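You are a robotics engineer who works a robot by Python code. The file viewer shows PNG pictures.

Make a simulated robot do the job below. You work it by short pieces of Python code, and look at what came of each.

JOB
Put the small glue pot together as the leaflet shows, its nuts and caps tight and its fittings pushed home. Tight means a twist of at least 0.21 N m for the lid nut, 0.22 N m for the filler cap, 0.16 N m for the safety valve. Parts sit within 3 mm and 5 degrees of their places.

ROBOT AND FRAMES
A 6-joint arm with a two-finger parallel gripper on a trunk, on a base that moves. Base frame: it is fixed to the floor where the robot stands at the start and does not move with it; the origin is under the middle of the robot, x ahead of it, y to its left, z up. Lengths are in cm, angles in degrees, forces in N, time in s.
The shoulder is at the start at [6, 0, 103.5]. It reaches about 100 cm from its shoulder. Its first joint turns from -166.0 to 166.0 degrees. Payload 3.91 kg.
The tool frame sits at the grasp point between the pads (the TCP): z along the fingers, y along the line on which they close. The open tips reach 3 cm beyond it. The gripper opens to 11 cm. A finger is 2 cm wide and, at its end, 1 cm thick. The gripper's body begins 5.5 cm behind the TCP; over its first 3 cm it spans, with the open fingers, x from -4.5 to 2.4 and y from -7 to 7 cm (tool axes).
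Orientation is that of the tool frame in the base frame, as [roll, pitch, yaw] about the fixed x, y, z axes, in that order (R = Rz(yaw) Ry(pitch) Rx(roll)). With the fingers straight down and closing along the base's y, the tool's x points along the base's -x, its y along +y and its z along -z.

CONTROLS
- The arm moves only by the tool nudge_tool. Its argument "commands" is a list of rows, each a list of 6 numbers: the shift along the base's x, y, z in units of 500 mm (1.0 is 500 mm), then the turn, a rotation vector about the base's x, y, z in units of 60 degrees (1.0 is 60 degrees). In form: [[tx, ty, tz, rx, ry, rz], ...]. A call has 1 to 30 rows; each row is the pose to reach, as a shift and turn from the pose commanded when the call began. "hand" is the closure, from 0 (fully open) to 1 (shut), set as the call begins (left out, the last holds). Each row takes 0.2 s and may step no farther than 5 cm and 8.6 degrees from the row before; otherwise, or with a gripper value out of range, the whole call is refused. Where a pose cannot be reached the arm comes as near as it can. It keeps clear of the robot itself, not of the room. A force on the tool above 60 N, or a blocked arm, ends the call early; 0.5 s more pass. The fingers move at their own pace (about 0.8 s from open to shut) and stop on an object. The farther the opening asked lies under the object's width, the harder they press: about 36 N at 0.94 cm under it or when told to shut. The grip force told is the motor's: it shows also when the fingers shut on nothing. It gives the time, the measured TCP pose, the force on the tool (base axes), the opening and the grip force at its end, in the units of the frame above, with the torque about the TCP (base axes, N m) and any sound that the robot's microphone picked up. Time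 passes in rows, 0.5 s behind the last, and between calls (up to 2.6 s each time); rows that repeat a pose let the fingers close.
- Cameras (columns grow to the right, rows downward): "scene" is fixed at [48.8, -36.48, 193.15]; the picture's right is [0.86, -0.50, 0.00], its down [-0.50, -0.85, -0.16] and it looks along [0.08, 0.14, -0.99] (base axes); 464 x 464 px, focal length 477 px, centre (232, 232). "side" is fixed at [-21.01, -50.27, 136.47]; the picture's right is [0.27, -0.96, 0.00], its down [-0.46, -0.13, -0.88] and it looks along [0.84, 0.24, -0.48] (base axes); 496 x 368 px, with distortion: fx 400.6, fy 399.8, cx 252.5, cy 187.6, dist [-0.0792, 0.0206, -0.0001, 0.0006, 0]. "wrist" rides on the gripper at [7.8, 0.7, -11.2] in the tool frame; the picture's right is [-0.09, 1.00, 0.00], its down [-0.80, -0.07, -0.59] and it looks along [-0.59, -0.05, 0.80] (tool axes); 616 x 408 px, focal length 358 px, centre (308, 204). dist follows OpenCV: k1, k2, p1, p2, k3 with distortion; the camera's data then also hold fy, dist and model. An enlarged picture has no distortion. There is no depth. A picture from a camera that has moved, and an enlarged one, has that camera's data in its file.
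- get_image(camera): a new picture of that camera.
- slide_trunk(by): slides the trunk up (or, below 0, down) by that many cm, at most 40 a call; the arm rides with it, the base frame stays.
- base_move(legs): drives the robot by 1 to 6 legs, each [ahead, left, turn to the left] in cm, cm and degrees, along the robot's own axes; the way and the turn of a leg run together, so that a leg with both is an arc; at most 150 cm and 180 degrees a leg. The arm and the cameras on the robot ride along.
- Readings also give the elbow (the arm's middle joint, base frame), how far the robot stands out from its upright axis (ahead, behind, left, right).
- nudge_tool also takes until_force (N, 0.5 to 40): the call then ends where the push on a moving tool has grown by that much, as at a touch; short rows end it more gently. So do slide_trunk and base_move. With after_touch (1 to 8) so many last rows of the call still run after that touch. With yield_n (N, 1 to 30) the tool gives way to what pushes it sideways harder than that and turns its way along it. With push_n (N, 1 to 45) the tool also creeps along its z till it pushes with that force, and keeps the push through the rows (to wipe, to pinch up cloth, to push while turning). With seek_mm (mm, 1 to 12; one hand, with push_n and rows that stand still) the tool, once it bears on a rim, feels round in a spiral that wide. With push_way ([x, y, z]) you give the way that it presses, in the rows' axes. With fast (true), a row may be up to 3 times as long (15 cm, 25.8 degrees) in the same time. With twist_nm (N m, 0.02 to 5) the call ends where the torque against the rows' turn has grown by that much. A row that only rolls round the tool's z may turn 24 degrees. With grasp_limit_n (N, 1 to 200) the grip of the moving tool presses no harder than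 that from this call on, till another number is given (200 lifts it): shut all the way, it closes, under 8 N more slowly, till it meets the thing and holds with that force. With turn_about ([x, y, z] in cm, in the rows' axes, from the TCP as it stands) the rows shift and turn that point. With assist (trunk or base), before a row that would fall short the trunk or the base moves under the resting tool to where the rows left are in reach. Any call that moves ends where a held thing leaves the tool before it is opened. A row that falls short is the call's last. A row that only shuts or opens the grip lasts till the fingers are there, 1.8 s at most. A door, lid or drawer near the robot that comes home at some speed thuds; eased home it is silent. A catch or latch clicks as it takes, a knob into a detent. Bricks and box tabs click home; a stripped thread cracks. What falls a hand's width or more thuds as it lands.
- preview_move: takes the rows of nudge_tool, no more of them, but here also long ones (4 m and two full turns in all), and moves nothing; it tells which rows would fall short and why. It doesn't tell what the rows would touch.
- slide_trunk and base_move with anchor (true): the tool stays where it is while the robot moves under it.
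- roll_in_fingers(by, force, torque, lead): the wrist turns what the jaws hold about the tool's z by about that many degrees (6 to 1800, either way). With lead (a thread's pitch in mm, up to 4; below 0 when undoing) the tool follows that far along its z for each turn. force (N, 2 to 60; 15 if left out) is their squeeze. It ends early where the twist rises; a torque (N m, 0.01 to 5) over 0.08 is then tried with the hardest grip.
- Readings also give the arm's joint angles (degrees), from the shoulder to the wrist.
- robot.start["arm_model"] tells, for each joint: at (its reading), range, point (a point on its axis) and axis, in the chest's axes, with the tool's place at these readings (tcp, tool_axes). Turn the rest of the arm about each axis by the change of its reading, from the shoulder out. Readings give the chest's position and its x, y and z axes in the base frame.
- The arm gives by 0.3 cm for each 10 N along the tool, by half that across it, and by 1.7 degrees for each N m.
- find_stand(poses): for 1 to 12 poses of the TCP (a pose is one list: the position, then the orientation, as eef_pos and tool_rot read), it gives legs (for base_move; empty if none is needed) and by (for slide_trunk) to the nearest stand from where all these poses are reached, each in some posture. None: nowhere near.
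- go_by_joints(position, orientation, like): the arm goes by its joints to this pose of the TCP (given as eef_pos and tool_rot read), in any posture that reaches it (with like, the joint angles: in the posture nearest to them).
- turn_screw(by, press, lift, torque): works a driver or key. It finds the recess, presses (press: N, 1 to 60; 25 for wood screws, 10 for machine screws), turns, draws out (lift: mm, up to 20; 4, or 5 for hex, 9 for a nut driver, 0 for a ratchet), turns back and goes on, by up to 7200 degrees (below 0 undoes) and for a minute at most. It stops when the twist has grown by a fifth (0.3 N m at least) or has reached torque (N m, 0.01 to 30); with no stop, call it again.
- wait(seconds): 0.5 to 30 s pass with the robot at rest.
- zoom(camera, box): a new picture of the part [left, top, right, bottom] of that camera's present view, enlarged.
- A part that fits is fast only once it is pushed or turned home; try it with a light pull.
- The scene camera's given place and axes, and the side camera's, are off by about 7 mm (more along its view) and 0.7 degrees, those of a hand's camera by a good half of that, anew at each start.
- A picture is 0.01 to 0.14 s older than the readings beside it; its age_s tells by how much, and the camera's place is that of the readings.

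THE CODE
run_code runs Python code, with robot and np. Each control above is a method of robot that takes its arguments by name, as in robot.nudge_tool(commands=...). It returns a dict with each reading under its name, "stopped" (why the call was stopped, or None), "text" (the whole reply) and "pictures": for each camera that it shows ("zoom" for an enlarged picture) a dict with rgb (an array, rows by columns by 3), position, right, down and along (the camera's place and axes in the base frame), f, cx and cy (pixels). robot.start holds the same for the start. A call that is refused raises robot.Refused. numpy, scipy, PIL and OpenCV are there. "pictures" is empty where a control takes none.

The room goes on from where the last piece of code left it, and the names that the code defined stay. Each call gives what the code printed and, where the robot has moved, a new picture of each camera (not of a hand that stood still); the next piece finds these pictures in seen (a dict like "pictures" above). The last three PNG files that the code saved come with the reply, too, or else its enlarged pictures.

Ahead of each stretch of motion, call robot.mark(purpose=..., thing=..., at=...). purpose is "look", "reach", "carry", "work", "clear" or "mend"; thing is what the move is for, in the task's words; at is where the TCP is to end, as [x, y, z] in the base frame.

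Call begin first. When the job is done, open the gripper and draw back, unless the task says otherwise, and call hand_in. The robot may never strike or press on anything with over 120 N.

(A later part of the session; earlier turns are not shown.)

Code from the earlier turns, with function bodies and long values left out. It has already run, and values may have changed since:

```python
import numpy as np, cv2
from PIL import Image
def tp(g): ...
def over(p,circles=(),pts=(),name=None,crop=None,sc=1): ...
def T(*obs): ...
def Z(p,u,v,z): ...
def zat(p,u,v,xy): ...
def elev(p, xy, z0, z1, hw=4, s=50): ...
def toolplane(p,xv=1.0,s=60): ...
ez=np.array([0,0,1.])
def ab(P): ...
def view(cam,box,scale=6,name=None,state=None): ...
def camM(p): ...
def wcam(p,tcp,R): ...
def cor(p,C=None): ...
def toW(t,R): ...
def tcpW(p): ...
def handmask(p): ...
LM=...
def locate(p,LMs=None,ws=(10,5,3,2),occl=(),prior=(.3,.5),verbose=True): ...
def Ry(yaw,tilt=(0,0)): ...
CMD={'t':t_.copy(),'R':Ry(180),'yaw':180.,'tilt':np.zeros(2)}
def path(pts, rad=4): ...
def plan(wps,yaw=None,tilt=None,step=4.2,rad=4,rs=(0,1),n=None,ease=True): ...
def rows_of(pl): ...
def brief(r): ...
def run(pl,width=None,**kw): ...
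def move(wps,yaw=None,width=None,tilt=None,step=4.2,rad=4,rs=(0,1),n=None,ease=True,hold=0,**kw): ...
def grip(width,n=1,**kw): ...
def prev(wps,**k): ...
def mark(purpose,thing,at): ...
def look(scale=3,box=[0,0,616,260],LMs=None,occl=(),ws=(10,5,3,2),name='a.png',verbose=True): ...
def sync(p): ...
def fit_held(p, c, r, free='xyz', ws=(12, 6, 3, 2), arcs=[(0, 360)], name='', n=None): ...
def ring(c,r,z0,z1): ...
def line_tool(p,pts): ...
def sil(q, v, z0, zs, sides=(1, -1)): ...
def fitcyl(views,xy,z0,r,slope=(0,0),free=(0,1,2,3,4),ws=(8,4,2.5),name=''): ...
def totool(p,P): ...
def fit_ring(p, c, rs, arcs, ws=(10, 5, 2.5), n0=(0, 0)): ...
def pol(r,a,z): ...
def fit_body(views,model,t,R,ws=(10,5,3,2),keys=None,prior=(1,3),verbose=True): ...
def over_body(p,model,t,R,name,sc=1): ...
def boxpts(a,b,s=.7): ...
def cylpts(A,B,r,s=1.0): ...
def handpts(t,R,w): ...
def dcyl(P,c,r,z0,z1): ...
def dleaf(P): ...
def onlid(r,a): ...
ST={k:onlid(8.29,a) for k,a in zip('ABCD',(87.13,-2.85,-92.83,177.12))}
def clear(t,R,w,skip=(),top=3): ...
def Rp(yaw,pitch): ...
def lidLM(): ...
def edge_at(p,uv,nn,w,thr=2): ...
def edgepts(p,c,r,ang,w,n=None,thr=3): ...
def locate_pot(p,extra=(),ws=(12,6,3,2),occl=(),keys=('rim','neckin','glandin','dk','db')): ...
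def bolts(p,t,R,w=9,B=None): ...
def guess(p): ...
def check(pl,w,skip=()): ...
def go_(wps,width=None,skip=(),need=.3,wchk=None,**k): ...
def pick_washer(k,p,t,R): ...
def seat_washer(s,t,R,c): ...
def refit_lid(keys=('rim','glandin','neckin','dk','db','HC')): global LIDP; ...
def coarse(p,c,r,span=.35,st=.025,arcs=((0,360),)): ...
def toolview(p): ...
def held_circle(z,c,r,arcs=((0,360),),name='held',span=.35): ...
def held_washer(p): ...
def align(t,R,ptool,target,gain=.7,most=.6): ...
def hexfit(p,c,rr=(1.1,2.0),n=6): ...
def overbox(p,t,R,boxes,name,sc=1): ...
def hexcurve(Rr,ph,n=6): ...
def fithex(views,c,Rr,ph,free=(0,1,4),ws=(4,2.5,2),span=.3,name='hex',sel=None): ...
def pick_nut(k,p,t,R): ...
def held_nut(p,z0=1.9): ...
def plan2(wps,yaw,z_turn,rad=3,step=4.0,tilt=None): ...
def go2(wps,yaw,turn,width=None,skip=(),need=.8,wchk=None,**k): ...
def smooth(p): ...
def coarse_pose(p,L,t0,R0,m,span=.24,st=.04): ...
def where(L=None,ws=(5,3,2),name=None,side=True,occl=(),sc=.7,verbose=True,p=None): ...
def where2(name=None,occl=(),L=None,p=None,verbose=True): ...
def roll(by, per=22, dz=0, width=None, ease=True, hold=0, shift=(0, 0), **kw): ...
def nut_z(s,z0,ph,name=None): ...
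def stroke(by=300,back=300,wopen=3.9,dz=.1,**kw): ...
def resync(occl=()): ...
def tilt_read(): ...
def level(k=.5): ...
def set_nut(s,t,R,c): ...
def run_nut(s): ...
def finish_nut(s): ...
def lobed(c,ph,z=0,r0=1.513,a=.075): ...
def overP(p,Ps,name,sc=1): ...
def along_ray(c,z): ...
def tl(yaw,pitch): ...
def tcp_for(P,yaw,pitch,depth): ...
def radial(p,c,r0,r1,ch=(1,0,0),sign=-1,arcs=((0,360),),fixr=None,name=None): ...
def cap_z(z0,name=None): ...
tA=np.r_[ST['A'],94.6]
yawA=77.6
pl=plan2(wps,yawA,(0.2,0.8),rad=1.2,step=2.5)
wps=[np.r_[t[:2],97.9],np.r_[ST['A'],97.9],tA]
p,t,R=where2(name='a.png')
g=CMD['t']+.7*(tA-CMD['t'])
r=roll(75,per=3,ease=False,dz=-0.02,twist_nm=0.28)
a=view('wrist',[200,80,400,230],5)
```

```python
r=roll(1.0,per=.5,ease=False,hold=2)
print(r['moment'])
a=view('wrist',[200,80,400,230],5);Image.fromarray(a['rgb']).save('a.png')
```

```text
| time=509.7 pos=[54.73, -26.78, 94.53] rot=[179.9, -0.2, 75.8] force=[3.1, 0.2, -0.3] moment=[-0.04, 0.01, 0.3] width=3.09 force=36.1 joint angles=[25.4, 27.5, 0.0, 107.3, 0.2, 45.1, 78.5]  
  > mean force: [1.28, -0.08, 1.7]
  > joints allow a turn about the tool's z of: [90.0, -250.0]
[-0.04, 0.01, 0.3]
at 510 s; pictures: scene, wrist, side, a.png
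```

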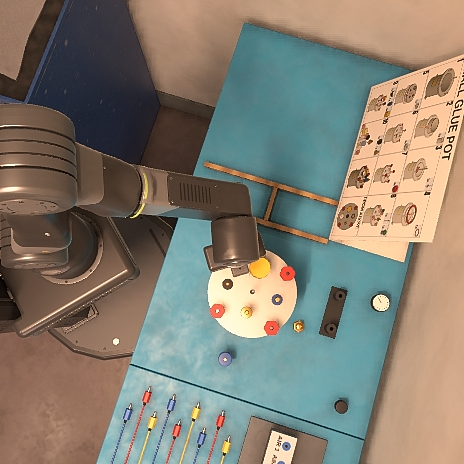

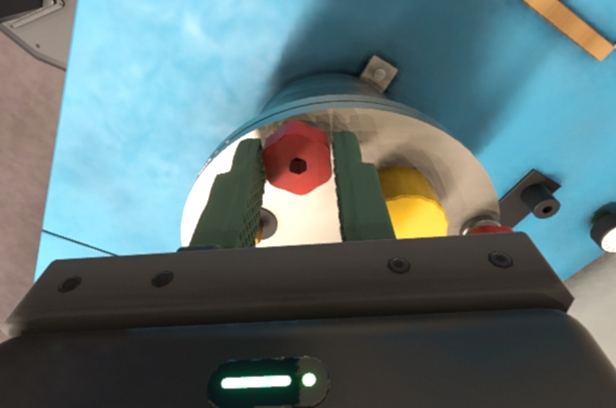

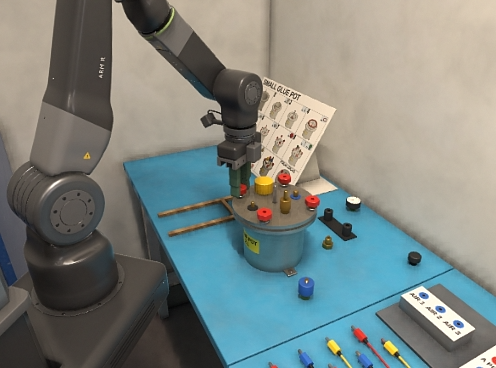

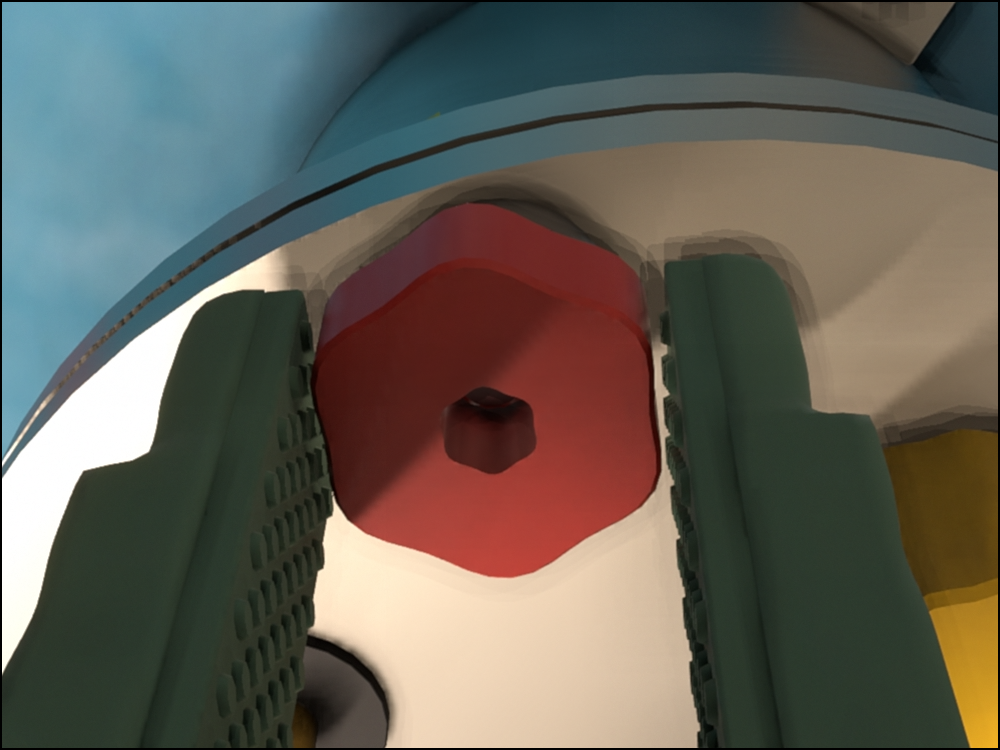

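```python
mark('clear','lid nut',CMD['t']+[0,0,3.3])
grip(4.3)
p,t,R=resync()
level(.7)
tB=np.r_[ST['B'],94.6]
mark('mend','lid nut',tB)
wps=[np.r_[t[:2],98.2],np.r_[ST['B'],98.2],tB]
r=go2(wps,94,(0.15,0.85),skip=('nutB','nutA'),need=.7,rad=1.6,step=3,tilt=(0,0))
p,t,R=where2(name='a.png');CMD['t']=t.copy()
```

```text
| time=510.8 pos=[54.76, -26.76, 94.48] rot=[-180.0, -0.2, 75.6] force=[0.1, 1.0, 0.5] moment=[0.0, -0.02, -0.02] width=4.31 force=0.0 joint angles=[25.4, 27.6, 0.0, 107.3, 0.3, 45.1, 78.8]  
  > mean force: [0.29, -0.08, 0.39]
  > joints allow a turn about the tool's z of: [90.0, -250.0]
tcpW [ 54.94 -26.6   94.53] vs stiff [ 0.   -0.01 -0.01] W-cmd [ 0.05  0.01 -0.07]
tilt [ 0.19 -0.05]
clearance [((0.8, 'finger', 'neck'), 0), ((1.2, 'finger', 'neck'), 1), ((1.2, 'finger', 'neck'), 6)] rows 8
| time=512.8 pos=[62.7, -35.43, 94.67] rot=[179.9, -0.1, 93.9] force=[0.2, 0.6, 0.7] moment=[0.0, 0.03, -0.02] width=4.31 force=0.1 joint angles=[30.6, 38.4, 0.0, 87.4, 0.0, 54.2, 55.5]  
  > joints allow a turn about the tool's z of: [110.0, -220.0]
rim:0.2(32) HC:0.2(17)
tcpW [ 62.82 -35.31  94.74] W-read [0.12 0.12 0.07] rot [0.41 0.11 0.01]
tcpW [ 62.82 -35.31  94.74] vs stiff [ 0.01 -0.03  0.01] W-cmd [ 0.02 -0.06  0.14]
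at 513 s; pictures: scene, wrist, side, a.png
```

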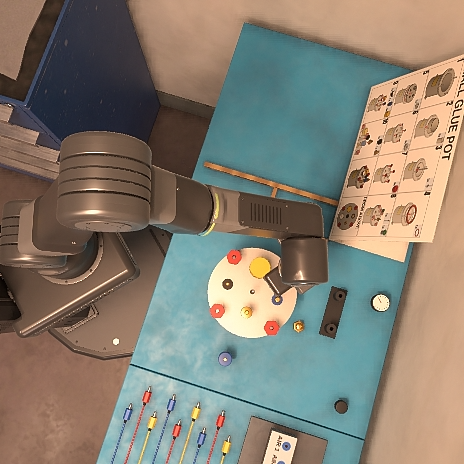

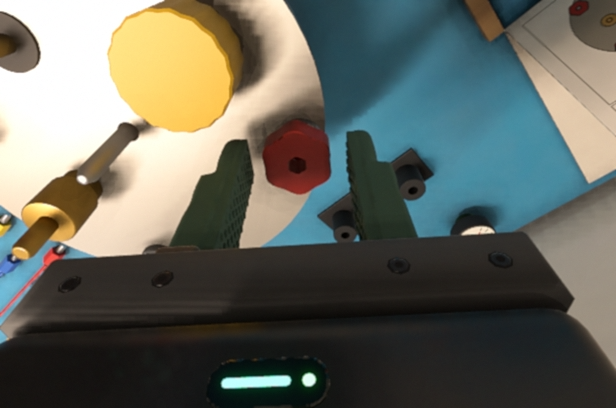

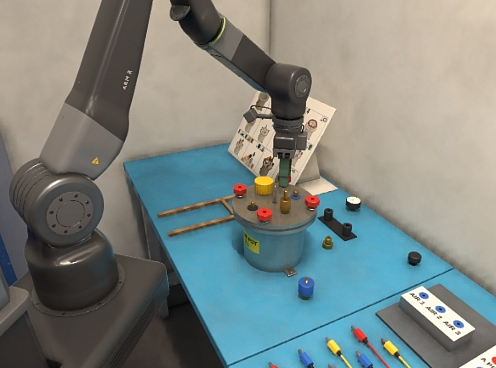

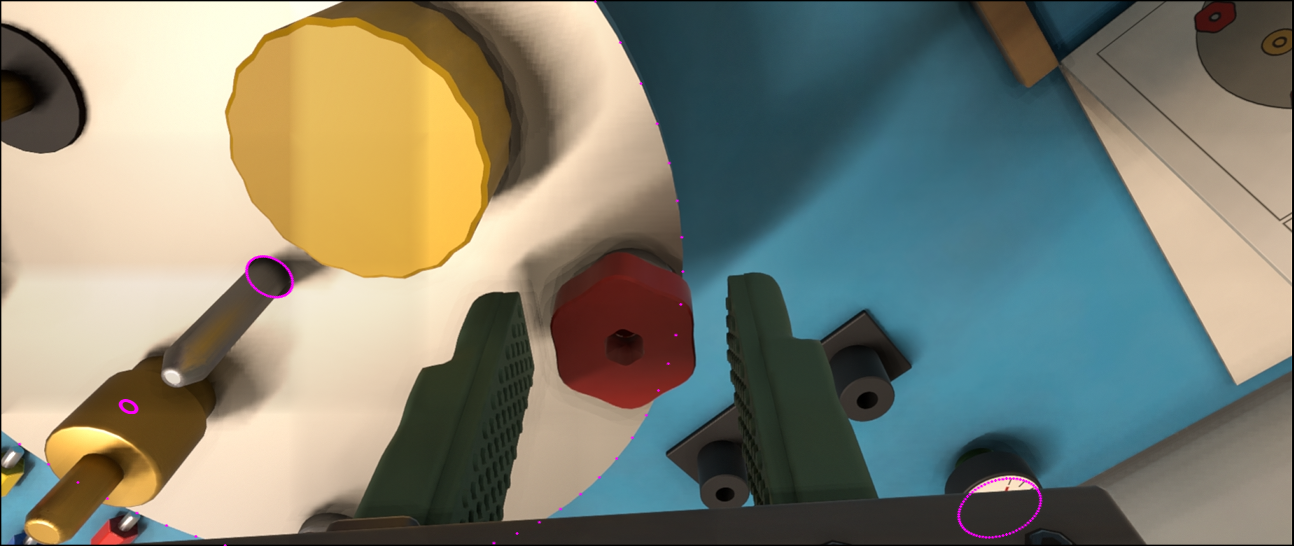

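```python
r=grip(0)
print(r['moment'],r['ft_force'])
r=roll(.9,per=.45,ease=False,hold=1)
print(r['moment'])
a=view('wrist',[200,80,400,230],5);Image.fromarray(a['rgb']).save('a.png')
```

```text
| time=513.8 pos=[62.68, -35.41, 94.63] rot=[-179.8, -0.3, 93.9] force=[-2.6, 1.7, -0.4] moment=[-0.01, 0.02, -0.01] width=3.05 force=36.1 joint angles=[30.5, 38.6, 0.0, 87.3, 0.0, 54.3, 55.6]  
  > mean force: [-0.97, 0.23, 0.18]
  > joints allow a turn about the tool's z of: [110.0, -220.0]
[-0.01, 0.02, -0.01] [-2.6, 1.7, -0.4]
| time=514.5 pos=[62.68, -35.41, 94.63] rot=[-179.8, -0.1, 93.4] force=[0.2, 0.7, -1.2] moment=[0.09, 0.17, 0.05] width=3.05 force=35.9 joint angles=[30.6, 38.5, 0.0, 87.3, 0.0, 54.3, 56.0]  
  > joints allow a turn about the tool's z of: [110.0, -230.0]
[0.09, 0.17, 0.05]
at 515 s; pictures: scene, wrist, side, a.png
```

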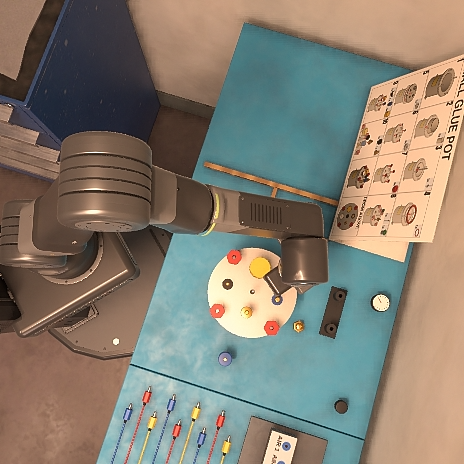

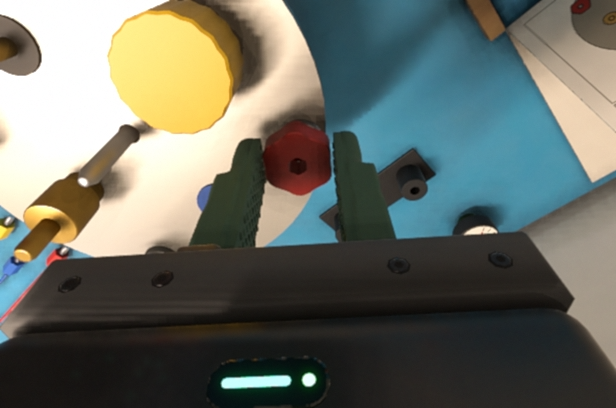

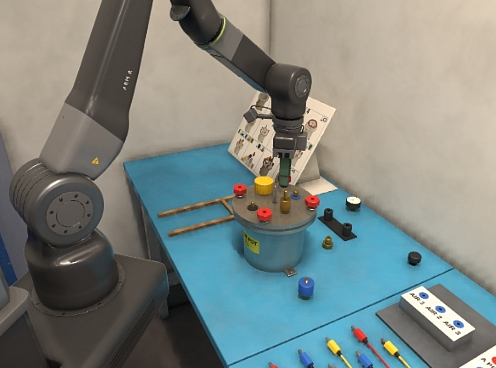

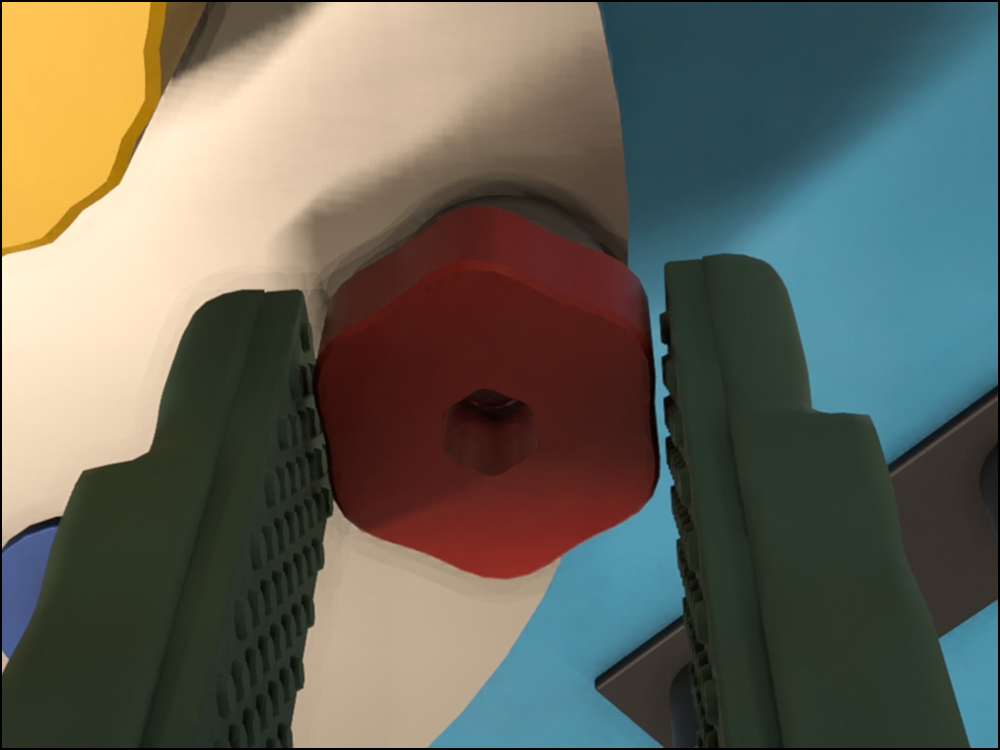

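```python
r=roll(60,per=2,ease=False,dz=-0.02,twist_nm=0.25)
print(r['moment'])
a=view('wrist',[200,80,400,230],5);Image.fromarray(a['rgb']).save('a.png')
```

```text
| time=520.8 pos=[62.65, -35.42, 94.52] rot=[-179.8, -0.1, 33.2] force=[-4.0, 1.1, 0.5] moment=[0.0, -0.06, 0.01] width=3.05 force=36.0 joint angles=[30.6, 38.5, 0.0, 87.5, 0.2, 54.2, 116.0]  
  > joints allow a turn about the tool's z of: [50.0, -290.0]
[0.0, -0.06, 0.01]
at 521 s; pictures: scene, wrist, side, a.png
```

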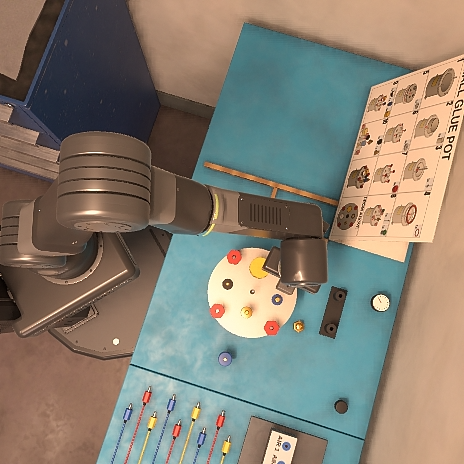

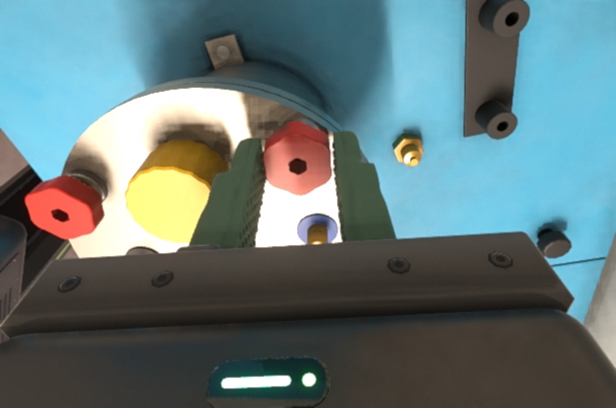

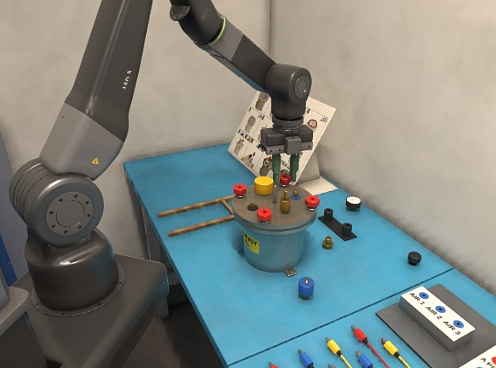

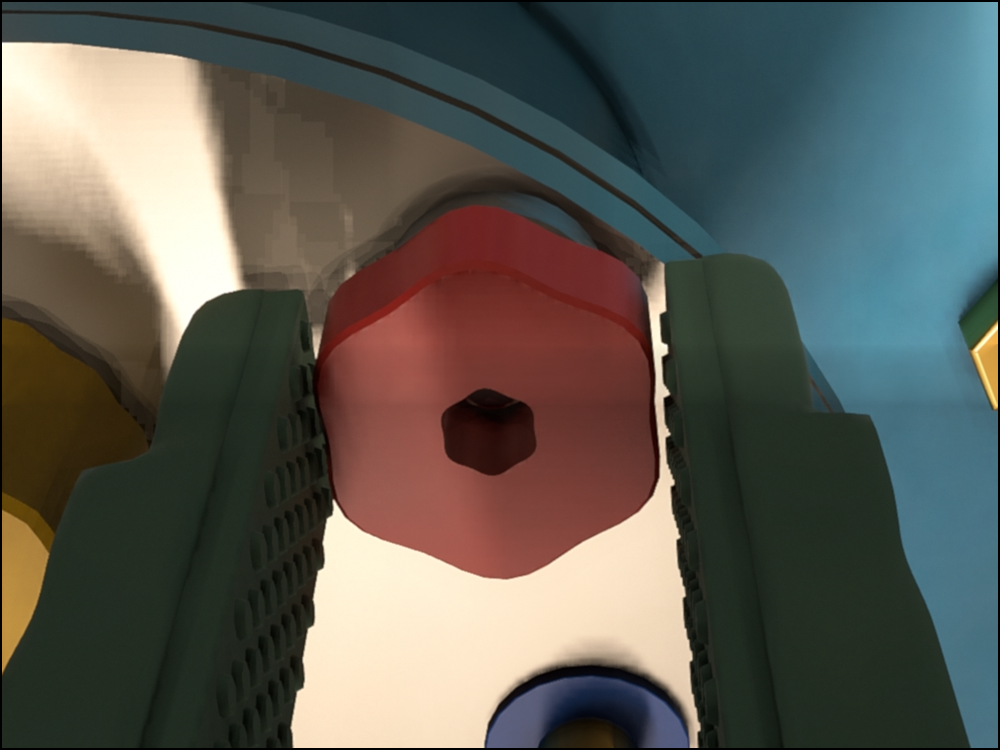

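```python
r=roll(50,per=3,ease=False,dz=-0.015,twist_nm=0.28)
print(r['moment'])
a=view('wrist',[200,80,400,230],5);Image.fromarray(a['rgb']).save('a.png')
```

```text
| time=525.5 pos=[62.63, -35.44, 94.56] rot=[-179.8, 0.3, -11.8] force=[-0.2, 2.1, 1.0] moment=[0.26, -0.1, -0.16] width=3.05 force=36.5 joint angles=[30.6, 38.5, 0.0, 87.5, 0.1, 54.3, 161.2] STOP: stopped in row 16: the torque grew by the amount asked; the commanded pose is now the measured one
  > joints allow a turn about the tool's z of: [10.0, -330.0]
  > stopped in row 16: the torque grew by the amount asked; the commanded pose is now the measured one
[0.26, -0.1, -0.16]
at 525 s; pictures: scene, wrist, side, a.png
```

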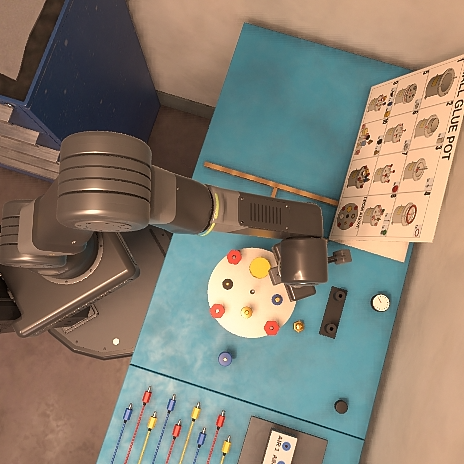

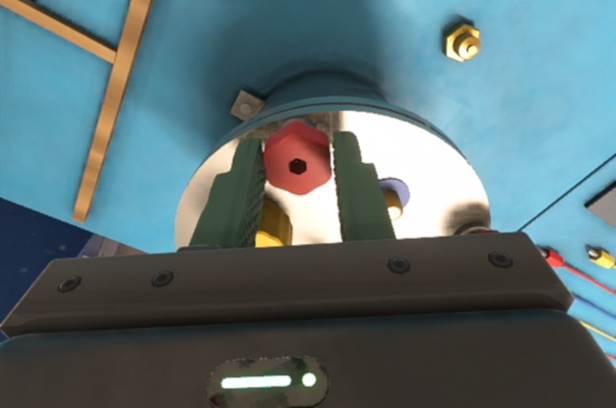

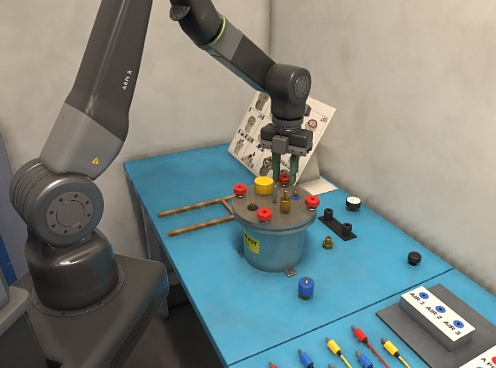

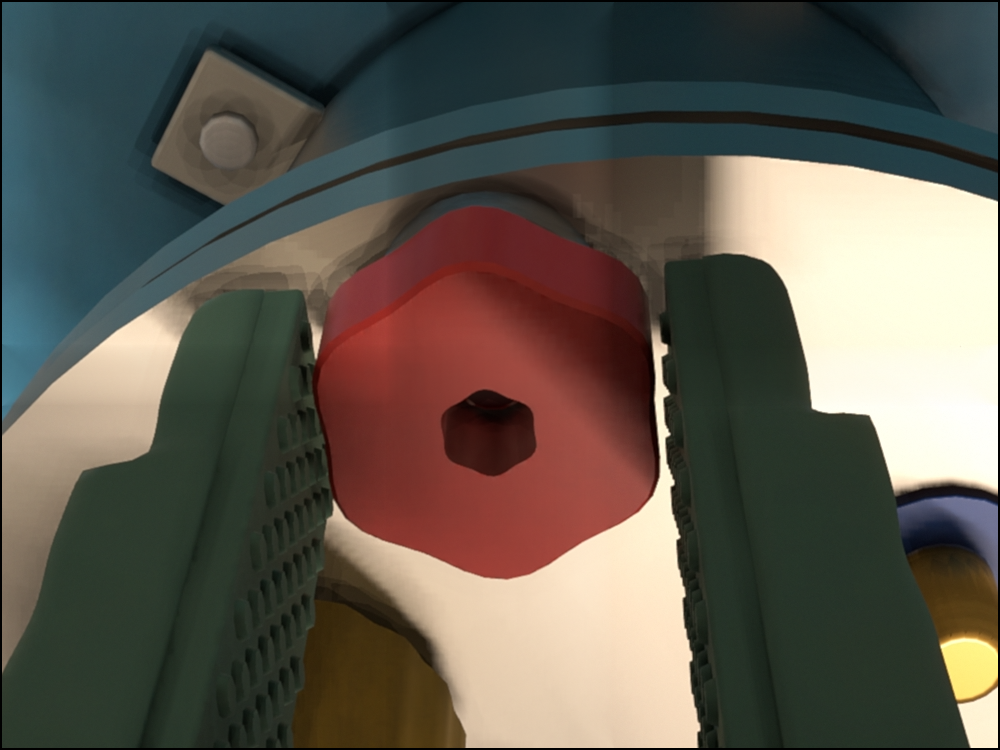

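```python
r=roll(1.0,per=.5,ease=False,hold=2)
print(r['moment'])
a=view('wrist',[200,80,400,230],5);Image.fromarray(a['rgb']).resize((500,375)).save('a.png')
```

```text
| time=526.3 pos=[62.63, -35.44, 94.56] rot=[-179.8, 0.3, -12.2] force=[0.4, 3.2, -0.2] moment=[0.16, -0.14, 0.29] width=3.05 force=35.7 joint angles=[30.6, 38.5, 0.0, 87.5, 0.1, 54.3, 161.5]  
  > mean force: [0.17, 1.81, 0.43]
  > joints allow a turn about the tool's z of: [10.0, -330.0]
[0.16, -0.14, 0.29]
at 526 s; pictures: scene, wrist, side, a.png
```

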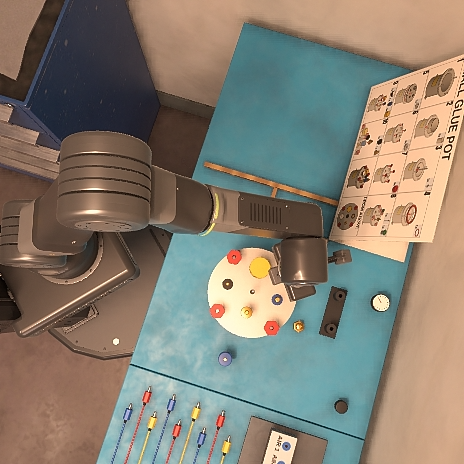

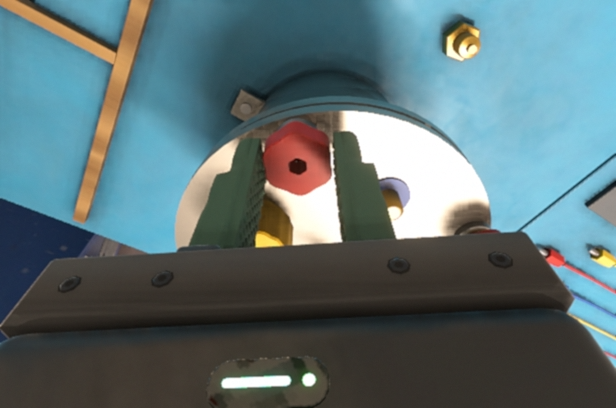

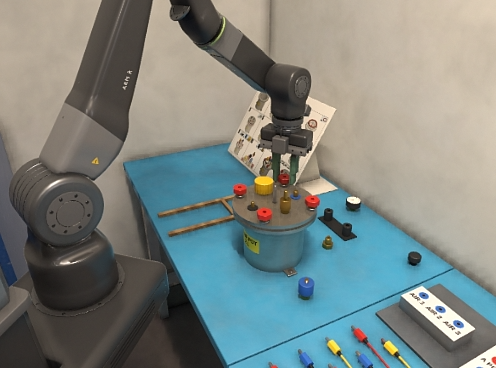

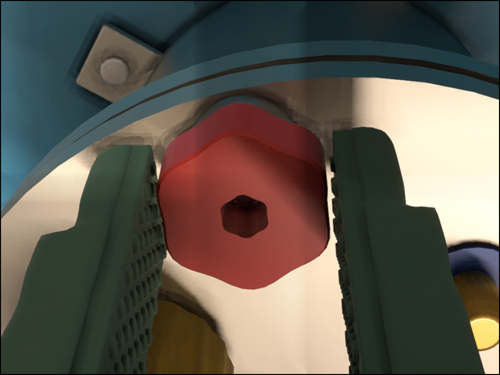

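```python
print(LM, lidLM())
G0=np.array([80.05,-52.26,78.4]);K=lidLM()['dk'];G1=np.r_[K[:2],90.4+2.4]
for yaw in (130,140,150,160,170,180):
  for pitch in (0,-6,-12,-18):
    R=Ry(yaw,tl(yaw,pitch));t0=tcp_for(G0,yaw,pitch,2.0);t1=tcp_for(G1,yaw,pitch,2.0)
    print(yaw,pitch,clear(t0,R,5.2,('gauge',),2),clear(t1,R,4.9,('flange','nipK'),2)[0])
```

```text
{'gauge': array([ 80.05, -52.26,  79.28,   1.9 ]), 'regtop': array([ 42. , -44.6,  81. ,   0.3])} {'rim': array([ 54.61, -34.75,  90.28,   9.48]), 'HC': array([ 54.61, -34.74,  90.31,   0.51]), 'neckin': array([ 58.45, -31.27,  92.31,   1.24]), 'glandin': array([ 51.28, -37.75,  91.3 ,   0.45]), 'dk': array([ 50.93, -30.67,  90.4 ,   1.21]), 'db': array([ 58.29, -38.82,  90.43,   1.21]), 'H1': array([ 55.03, -26.47,  90.29,   0.51]), 'H2': array([ 62.88, -35.17,  90.32,   0.51]), 'H3': array([ 54.19, -43.02,  90.32,   0.51]), 'H4': array([ 46.34, -34.32,  90.29,   0.51])}
130 0 ([(0.9, 'fore', 'leaflet'), (1.2, 'wrist', 'wall')], 73.5) [(0.7, 'finger', 'nutA'), (1.0, 'finger', 'nutD')]
130 -6 ([(0.8, 'fore', 'leaflet'), (2.4, 'body', 'wall')], 71.2) [(0.7, 'finger', 'nutA'), (1.0, 'finger', 'nutD')]
130 -12 ([(1.2, 'fore', 'leaflet'), (3.4, 'body', 'wall')], 68.9) [(0.7, 'finger', 'nutA'), (1.0, 'finger', 'nutD')]
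130 -18 ([(2.9, 'fore', 'leaflet'), (4.3, 'body', 'wall')], 66.7) [(0.7, 'finger', 'nutA'), (1.0, 'finger', 'nutD')]
140 0 ([(0.9, 'fore', 'leaflet'), (1.2, 'wrist', 'wall')], 73.5) [(0.7, 'finger', 'nutA'), (0.8, 'finger', 'nutD')]
140 -6 ([(1.2, 'fore', 'leaflet'), (2.1, 'body', 'wall')], 71.2) [(0.7, 'finger', 'nutA'), (0.8, 'finger', 'nutD')]
140 -12 ([(1.7, 'fore', 'leaflet'), (3.1, 'body', 'wall')], 68.8) [(0.7, 'finger', 'nutA'), (0.8, 'finger', 'nutD')]
140 -18 ([(3.1, 'fore', 'leaflet'), (4.0, 'body', 'wall')], 66.6) [(0.7, 'finger', 'nutA'), (0.8, 'finger', 'nutD')]
150 0 ([(0.9, 'fore', 'leaflet'), (0.9, 'body', 'wall')], 73.5) [(0.6, 'finger', 'nutA'), (0.9, 'finger', 'nutD')]
150 -6 ([(1.6, 'fore', 'leaflet'), (1.8, 'body', 'wall')], 71.2) [(0.5, 'finger', 'nutA'), (0.9, 'finger', 'nutD')]
150 -12 ([(2.4, 'fore', 'leaflet'), (2.7, 'body', 'wall')], 68.9) [(0.5, 'finger', 'nutA'), (0.8, 'finger', 'nutD')]
150 -18 ([(3.6, 'fore', 'leaflet'), (3.6, 'body', 'wall')], 66.7) [(0.5, 'finger', 'nutA'), (0.8, 'finger', 'nutD')]
160 0 ([(0.7, 'body', 'wall'), (0.9, 'fore', 'leaflet')], 73.5) [(0.6, 'finger', 'nutA'), (1.1, 'finger', 'nutD')]
160 -6 ([(1.5, 'body', 'wall'), (2.0, 'fore', 'leaflet')], 71.3) [(0.6, 'finger', 'nutA'), (1.1, 'finger', 'nutD')]
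160 -12 ([(2.4, 'body', 'wall'), (3.2, 'fore', 'leaflet')], 69.1) [(0.5, 'finger', 'nutA'), (1.1, 'finger', 'nutD')]
160 -18 ([(3.2, 'body', 'wall'), (3.3, 'finger', 'wall')], 67.1) [(0.5, 'finger', 'nutA'), (1.1, 'finger', 'nutD')]
170 0 ([(0.3, 'body', 'wall'), (0.9, 'fore', 'leaflet')], 73.5) [(1.0, 'finger', 'nutA'), (1.6, 'finger', 'nutD')]
170 -6 ([(1.0, 'body', 'wall'), (2.4, 'fore', 'leaflet')], 71.5) [(0.9, 'finger', 'nutA'), (1.5, 'finger', 'nutD')]
170 -12 ([(1.6, 'body', 'wall'), (2.9, 'finger', 'wall')], 69.5) [(0.8, 'finger', 'nutA'), (1.5, 'finger', 'nutD')]
170 -18 ([(2.2, 'body', 'wall'), (2.9, 'finger', 'wall')], 67.6) [(0.8, 'finger', 'nutA'), (1.5, 'finger', 'nutD')]
180 0 ([(-0.2, 'body', 'wall'), (0.9, 'fore', 'leaflet')], 73.5) [(1.5, 'finger', 'nutA'), (2.1, 'finger', 'nutD')]
180 -6 ([(0.3, 'body', 'wall'), (2.5, 'finger', 'wall')], 71.7) [(1.4, 'finger', 'nutA'), (2.1, 'finger', 'nutD')]
180 -12 ([(0.9, 'body', 'wall'), (2.6, 'finger', 'wall')], 70.0) [(1.3, 'finger', 'nutA'), (2.0, 'finger', 'nutD')]
180 -18 ([(1.4, 'body', 'wall'), (2.6, 'finger', 'wall')], 68.4) [(1.2, 'finger', 'nutA'), (2.0, 'finger', 'nutD')]
at 526 s; pictures: none, as the robot has not moved
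```

```python
mark('clear','lid nut',CMD['t']+[0,0,4])
grip(4.3)
p,t,R=resync();level(.7)
yG,pG=165,-14;RG=Ry(yG,tl(yG,pG));tG=tcp_for(G0,yG,pG,2.0);pre=tG-5.5*RG[:,2]
print(tG,pre,CMD['yaw'])
for wps,turn in [([np.r_[t[:2],99.3],[68,-44,99.3],pre+[-2,0,5],pre],(0.1,0.7)),([np.r_[t[:2],99.3],[66,-46,99.3],pre+[-3,0,5],pre],(0.1,0.6))]:
    pl=plan2(wps,yG,turn,rad=3,tilt=tl(yG,pG));check(pl,5.3,('nutB',))
    print([clear(q,Ry(y,tt),5.3,('nutB',),1)[0][0] for q,y,tt in pl])
    if len(pl)<=30: print(robot.preview_move(commands=rows_of(pl))['text'][:200])
Image.fromarray(p['rgb']).resize((616,260)).save('a.png')
```

```text
| time=527.1 pos=[62.59, -35.47, 94.44] rot=[-179.6, 0.2, -12.9] force=[0.3, 0.0, -0.2] moment=[0.0, 0.01, 0.0] width=4.27 force=0.2 joint angles=[30.6, 38.5, 0.0, 87.4, 0.2, 54.5, 162.1]  
  > mean force: [-0.5, 1.14, -0.15]
  > joints allow a turn about the tool's z of: [10.0, -330.0]
tcpW [ 62.8  -35.34  94.68] vs stiff [0.01 0.   0.  ] W-cmd [ 0.08 -0.02  0.12]
tilt [0.43 0.11]
[ 79.58 -52.13  80.34] [ 78.3  -51.79  85.68] -12.9
clearance [((1.9, 'finger', 'neck'), 0), ((2.6, 'finger', 'neck'), 1), ((3.1, 'finger', 'neck'), 2)] rows 27
[(1.9, 'finger', 'neck'), (2.6, 'finger', 'neck'), (3.1, 'finger', 'neck'), (3.6, 'finger', 'neck'), (4.0, 'finger', 'neck'), (4.6, 'finger', 'neck'), (5.3, 'finger', 'neck'), (5.8, 'finger', 'flange'), (5.7, 'finger', 'flange'), (5.7, 'finger', 'flange'), (5.9, 'finger', 'flange'), (5.9, 'finger', 'flange'), (6.1, 'finger', 'flange'), (6.4, 'finger', 'flange'), (6.8, 'finger', 'flange'), (7.4, 'finger', 'flange'), (8.2, 'finger', 'flange'), (9.1, 'finger', 'flange'), (10.1, 'finger', 'flange'), (10.8, 'finger', 'leaflet'), (10.5, 'finger', 'leaflet'), (9.9, 'body', 'wall'), (9.1, 'body', 'wall'), (6.8, 'body', 'wall'),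 (4.4, 'body', 'wall'), (3.6, 'body', 'wall'), (3.4, 'body', 'wall')]
every row is in reach
clearance [((1.9, 'finger', 'neck'), 0), ((2.5, 'finger', 'neck'), 1), ((3.0, 'finger', 'neck'), 2)] rows 28
[(1.9, 'finger', 'neck'), (2.5, 'finger', 'neck'), (3.0, 'finger', 'neck'), (3.3, 'finger', 'neck'), (3.6, 'finger', 'neck'), (4.1, 'finger', 'neck'), (4.7, 'finger', 'neck'), (5.0, 'finger', 'nipB'), (4.8, 'finger', 'nipB'), (4.9, 'finger', 'nipB'), (5.3, 'finger', 'nipB'), (5.6, 'finger', 'nipB'), (5.6, 'finger', 'flange'), (5.8, 'finger', 'flange'), (6.0, 'finger', 'flange'), (6.5, 'finger', 'flange'), (7.1, 'finger', 'flange'), (7.8, 'finger', 'flange'), (8.6, 'finger', 'flange'), (9.3, 'finger', 'flange'), (9.8, 'finger', 'flange'), (9.9, 'finger', 'flange'), (9.9, 'finger', 'flange'), (9.9, 'body', 'wall'), (6.9, 'body', 'wall'), (4.7, 'body', 'wall'), (3.7, 'body', 'wall'), (3.4, 'body', 'wall')]
every row is in reach
at 527 s; pictures: scene, wrist, side, a.png
```

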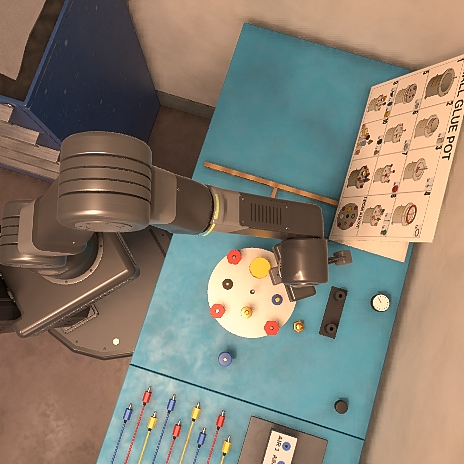

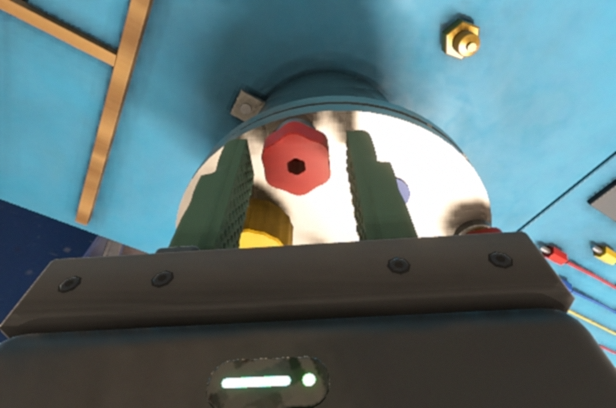

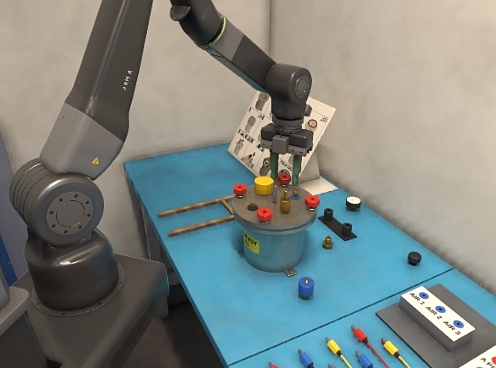

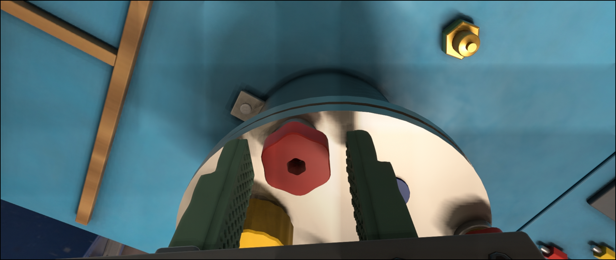

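```python
mark('reach','gauge',tG)
r=go2([np.r_[t[:2],99.3],[68,-44,99.3],pre+[-2,0,5],pre],yG,(0.11,0.7),width=5.3,skip=('nutB',),need=1.5,rad=3,tilt=tl(yG,pG))
p,t,R=where2(name='a.png')
b=view('side',[312,170,394,232],6);Image.fromarray(b['rgb']).resize((984,744)).save('b.png')
```

```text
clearance [((1.9, 'finger', 'neck'), 0), ((2.8, 'finger', 'neck'), 1), ((3.4, 'body', 'wall'), 26)] rows 27
| time=533.0 pos=[78.17, -51.74, 85.55] rot=[179.9, 13.8, 165.4] force=[1.4, 0.8, 0.5] moment=[-0.03, 0.01, 0.01] width=5.3 force=0.0 joint angles=[37.0, 65.2, 0.0, 50.0, 6.7, 52.1, -26.0]  
  > joints allow a turn about the tool's z of: [190.0, -140.0]
gauge:0.1(47)
tcpW [ 78.2  -51.57  85.67] W-read [0.03 0.17 0.12] rot [-0.01  0.04  0.  ]
tcpW [ 78.2  -51.57  85.67] vs stiff [0. 0. 0.] W-cmd [-0.1   0.22 -0.01]
at 533 s; pictures: scene, wrist, side, a.png, b.png
```

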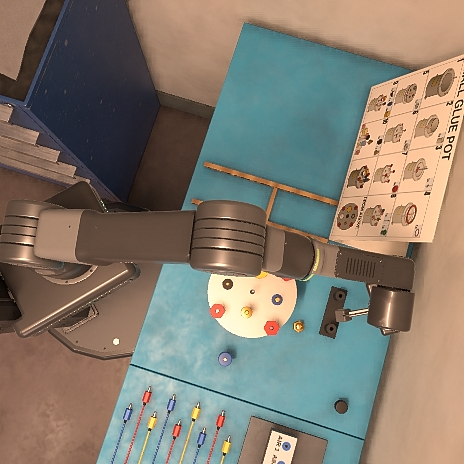

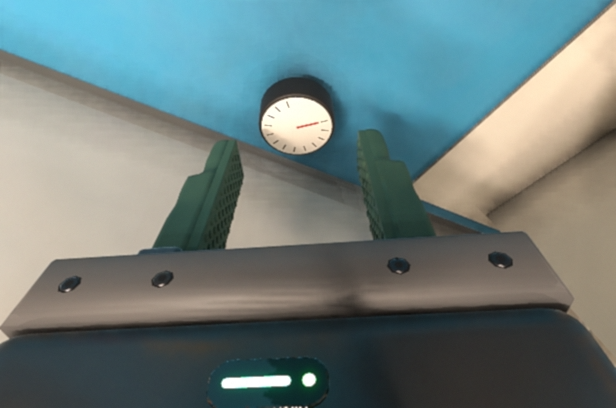

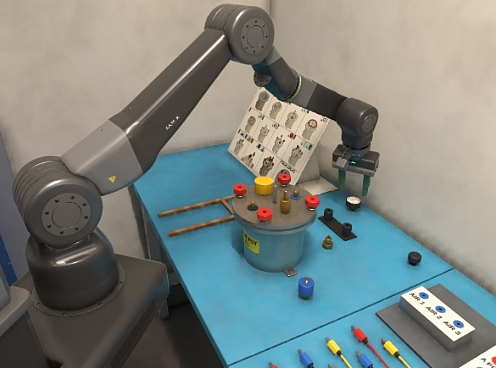

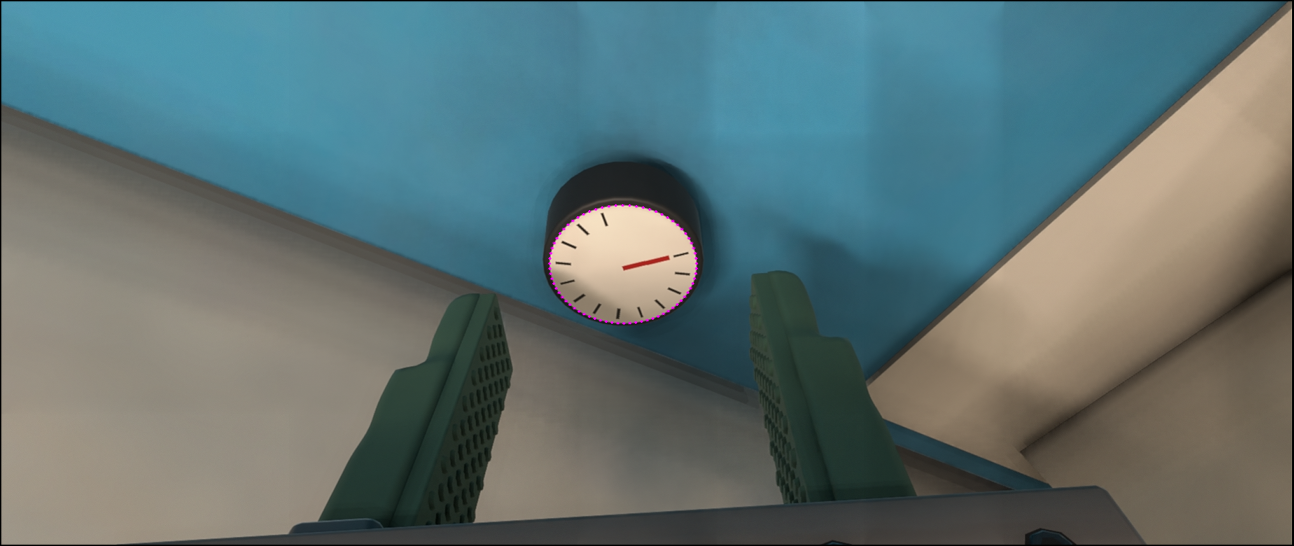

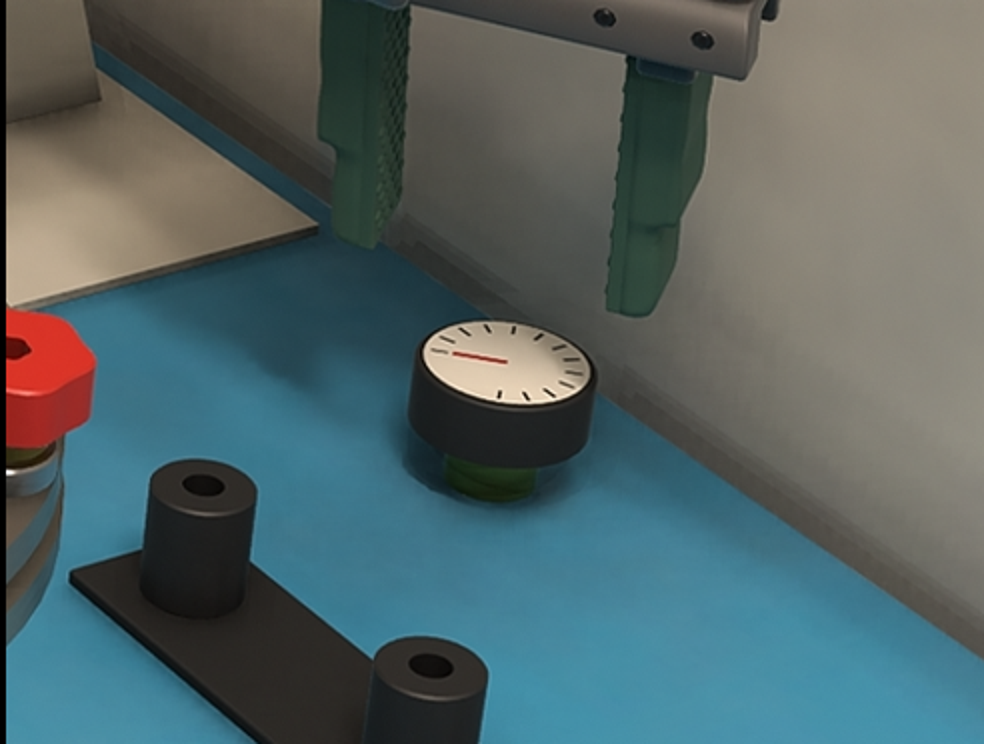

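```python
CMD['t']=t.copy()
r=move([tG],step=2.5)
p,t,R=where2(name='a.png');CMD['t']=t.copy()
print('gauge in tool',R.T@(G0-t))
b=view('side',[312,170,394,232],6);Image.fromarray(b['rgb']).resize((984,744)).save('b.png')
```

```text
| time=534.3 pos=[79.38, -52.36, 80.2] rot=[179.9, 13.8, 165.4] force=[-0.6, -0.7, -0.2] moment=[-0.01, 0.0, 0.03] width=5.3 force=0.1 joint angles=[36.8, 71.3, 0.0, 46.1, 6.9, 49.8, -26.1]  
  > joints allow a turn about the tool's z of: [190.0, -140.0]
gauge:0.1(47)
tcpW [ 79.49 -52.17  80.41] W-read [0.11 0.19 0.21] rot [-0.    0.09  0.  ]
tcpW [ 79.49 -52.17  80.41] vs stiff [-0.01  0.    0.01] W-cmd [-0.1  -0.04  0.07]
gauge in tool [-0.07  0.06  2.09]
at 534 s; pictures: scene, wrist, side, a.png, b.png
```

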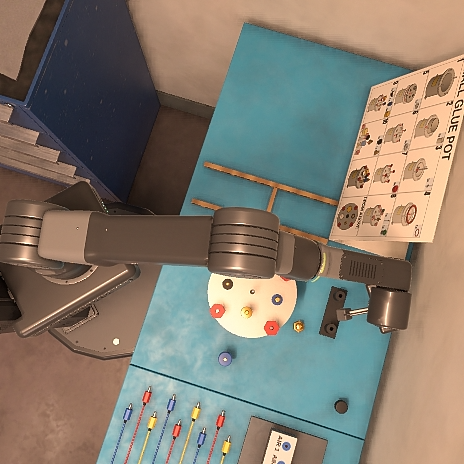

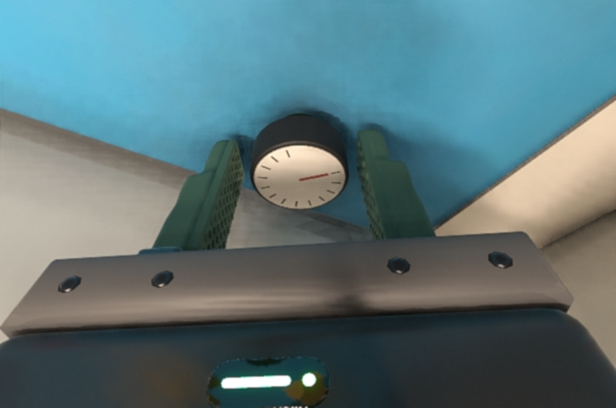

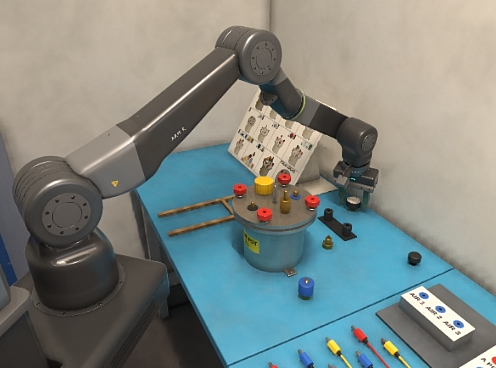

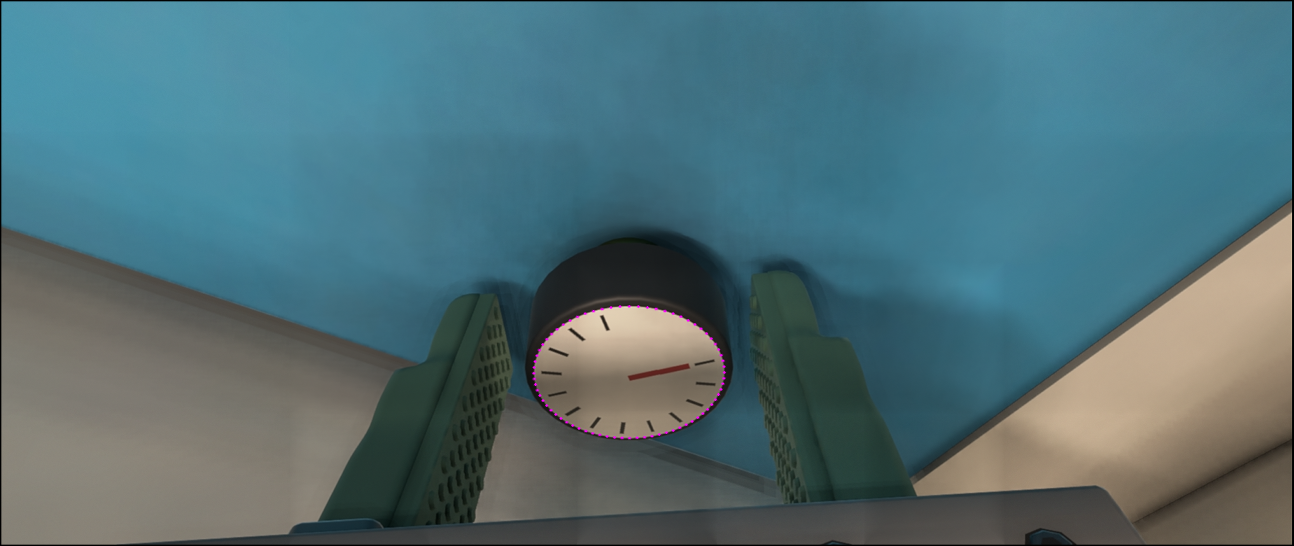

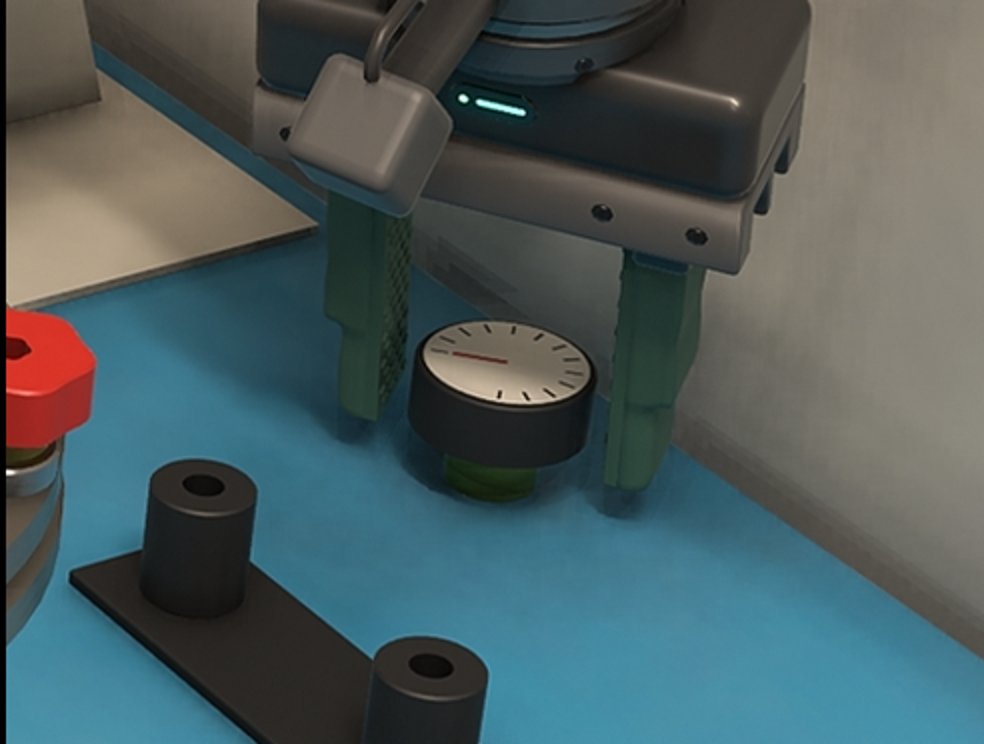

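```python
r=grip(0)
p,t,R=where2(name='a.png')
gtool0=R.T@(LM['gauge'][:3]-t);gax0=R.T@ez;print(gtool0,gax0)
```

```text
| time=535.3 pos=[79.39, -52.38, 80.18] rot=[179.8, 13.8, 165.4] force=[0.6, 0.1, 1.0] moment=[0.02, 0.01, 0.01] width=4.03 force=35.8 joint angles=[36.8, 71.4, 0.0, 46.0, 7.0, 49.9, -26.1]  
  > mean force: [-0.07, 0.17, 0.63]
  > joints allow a turn about the tool's z of: [190.0, -140.0]
gauge:0.0(36)
tcpW [ 79.5  -52.14  80.37] W-read [0.11 0.24 0.19] rot [ 0.46  0.01 -0.  ]
tcpW [ 79.5  -52.14  80.37] vs stiff [-0.02  0.    0.02] W-cmd [ 0.02  0.04 -0.05]
[-0.29  0.01  1.19] [-0.24  0.01 -0.97]
at 535 s; pictures: scene, wrist, side, a.png
```

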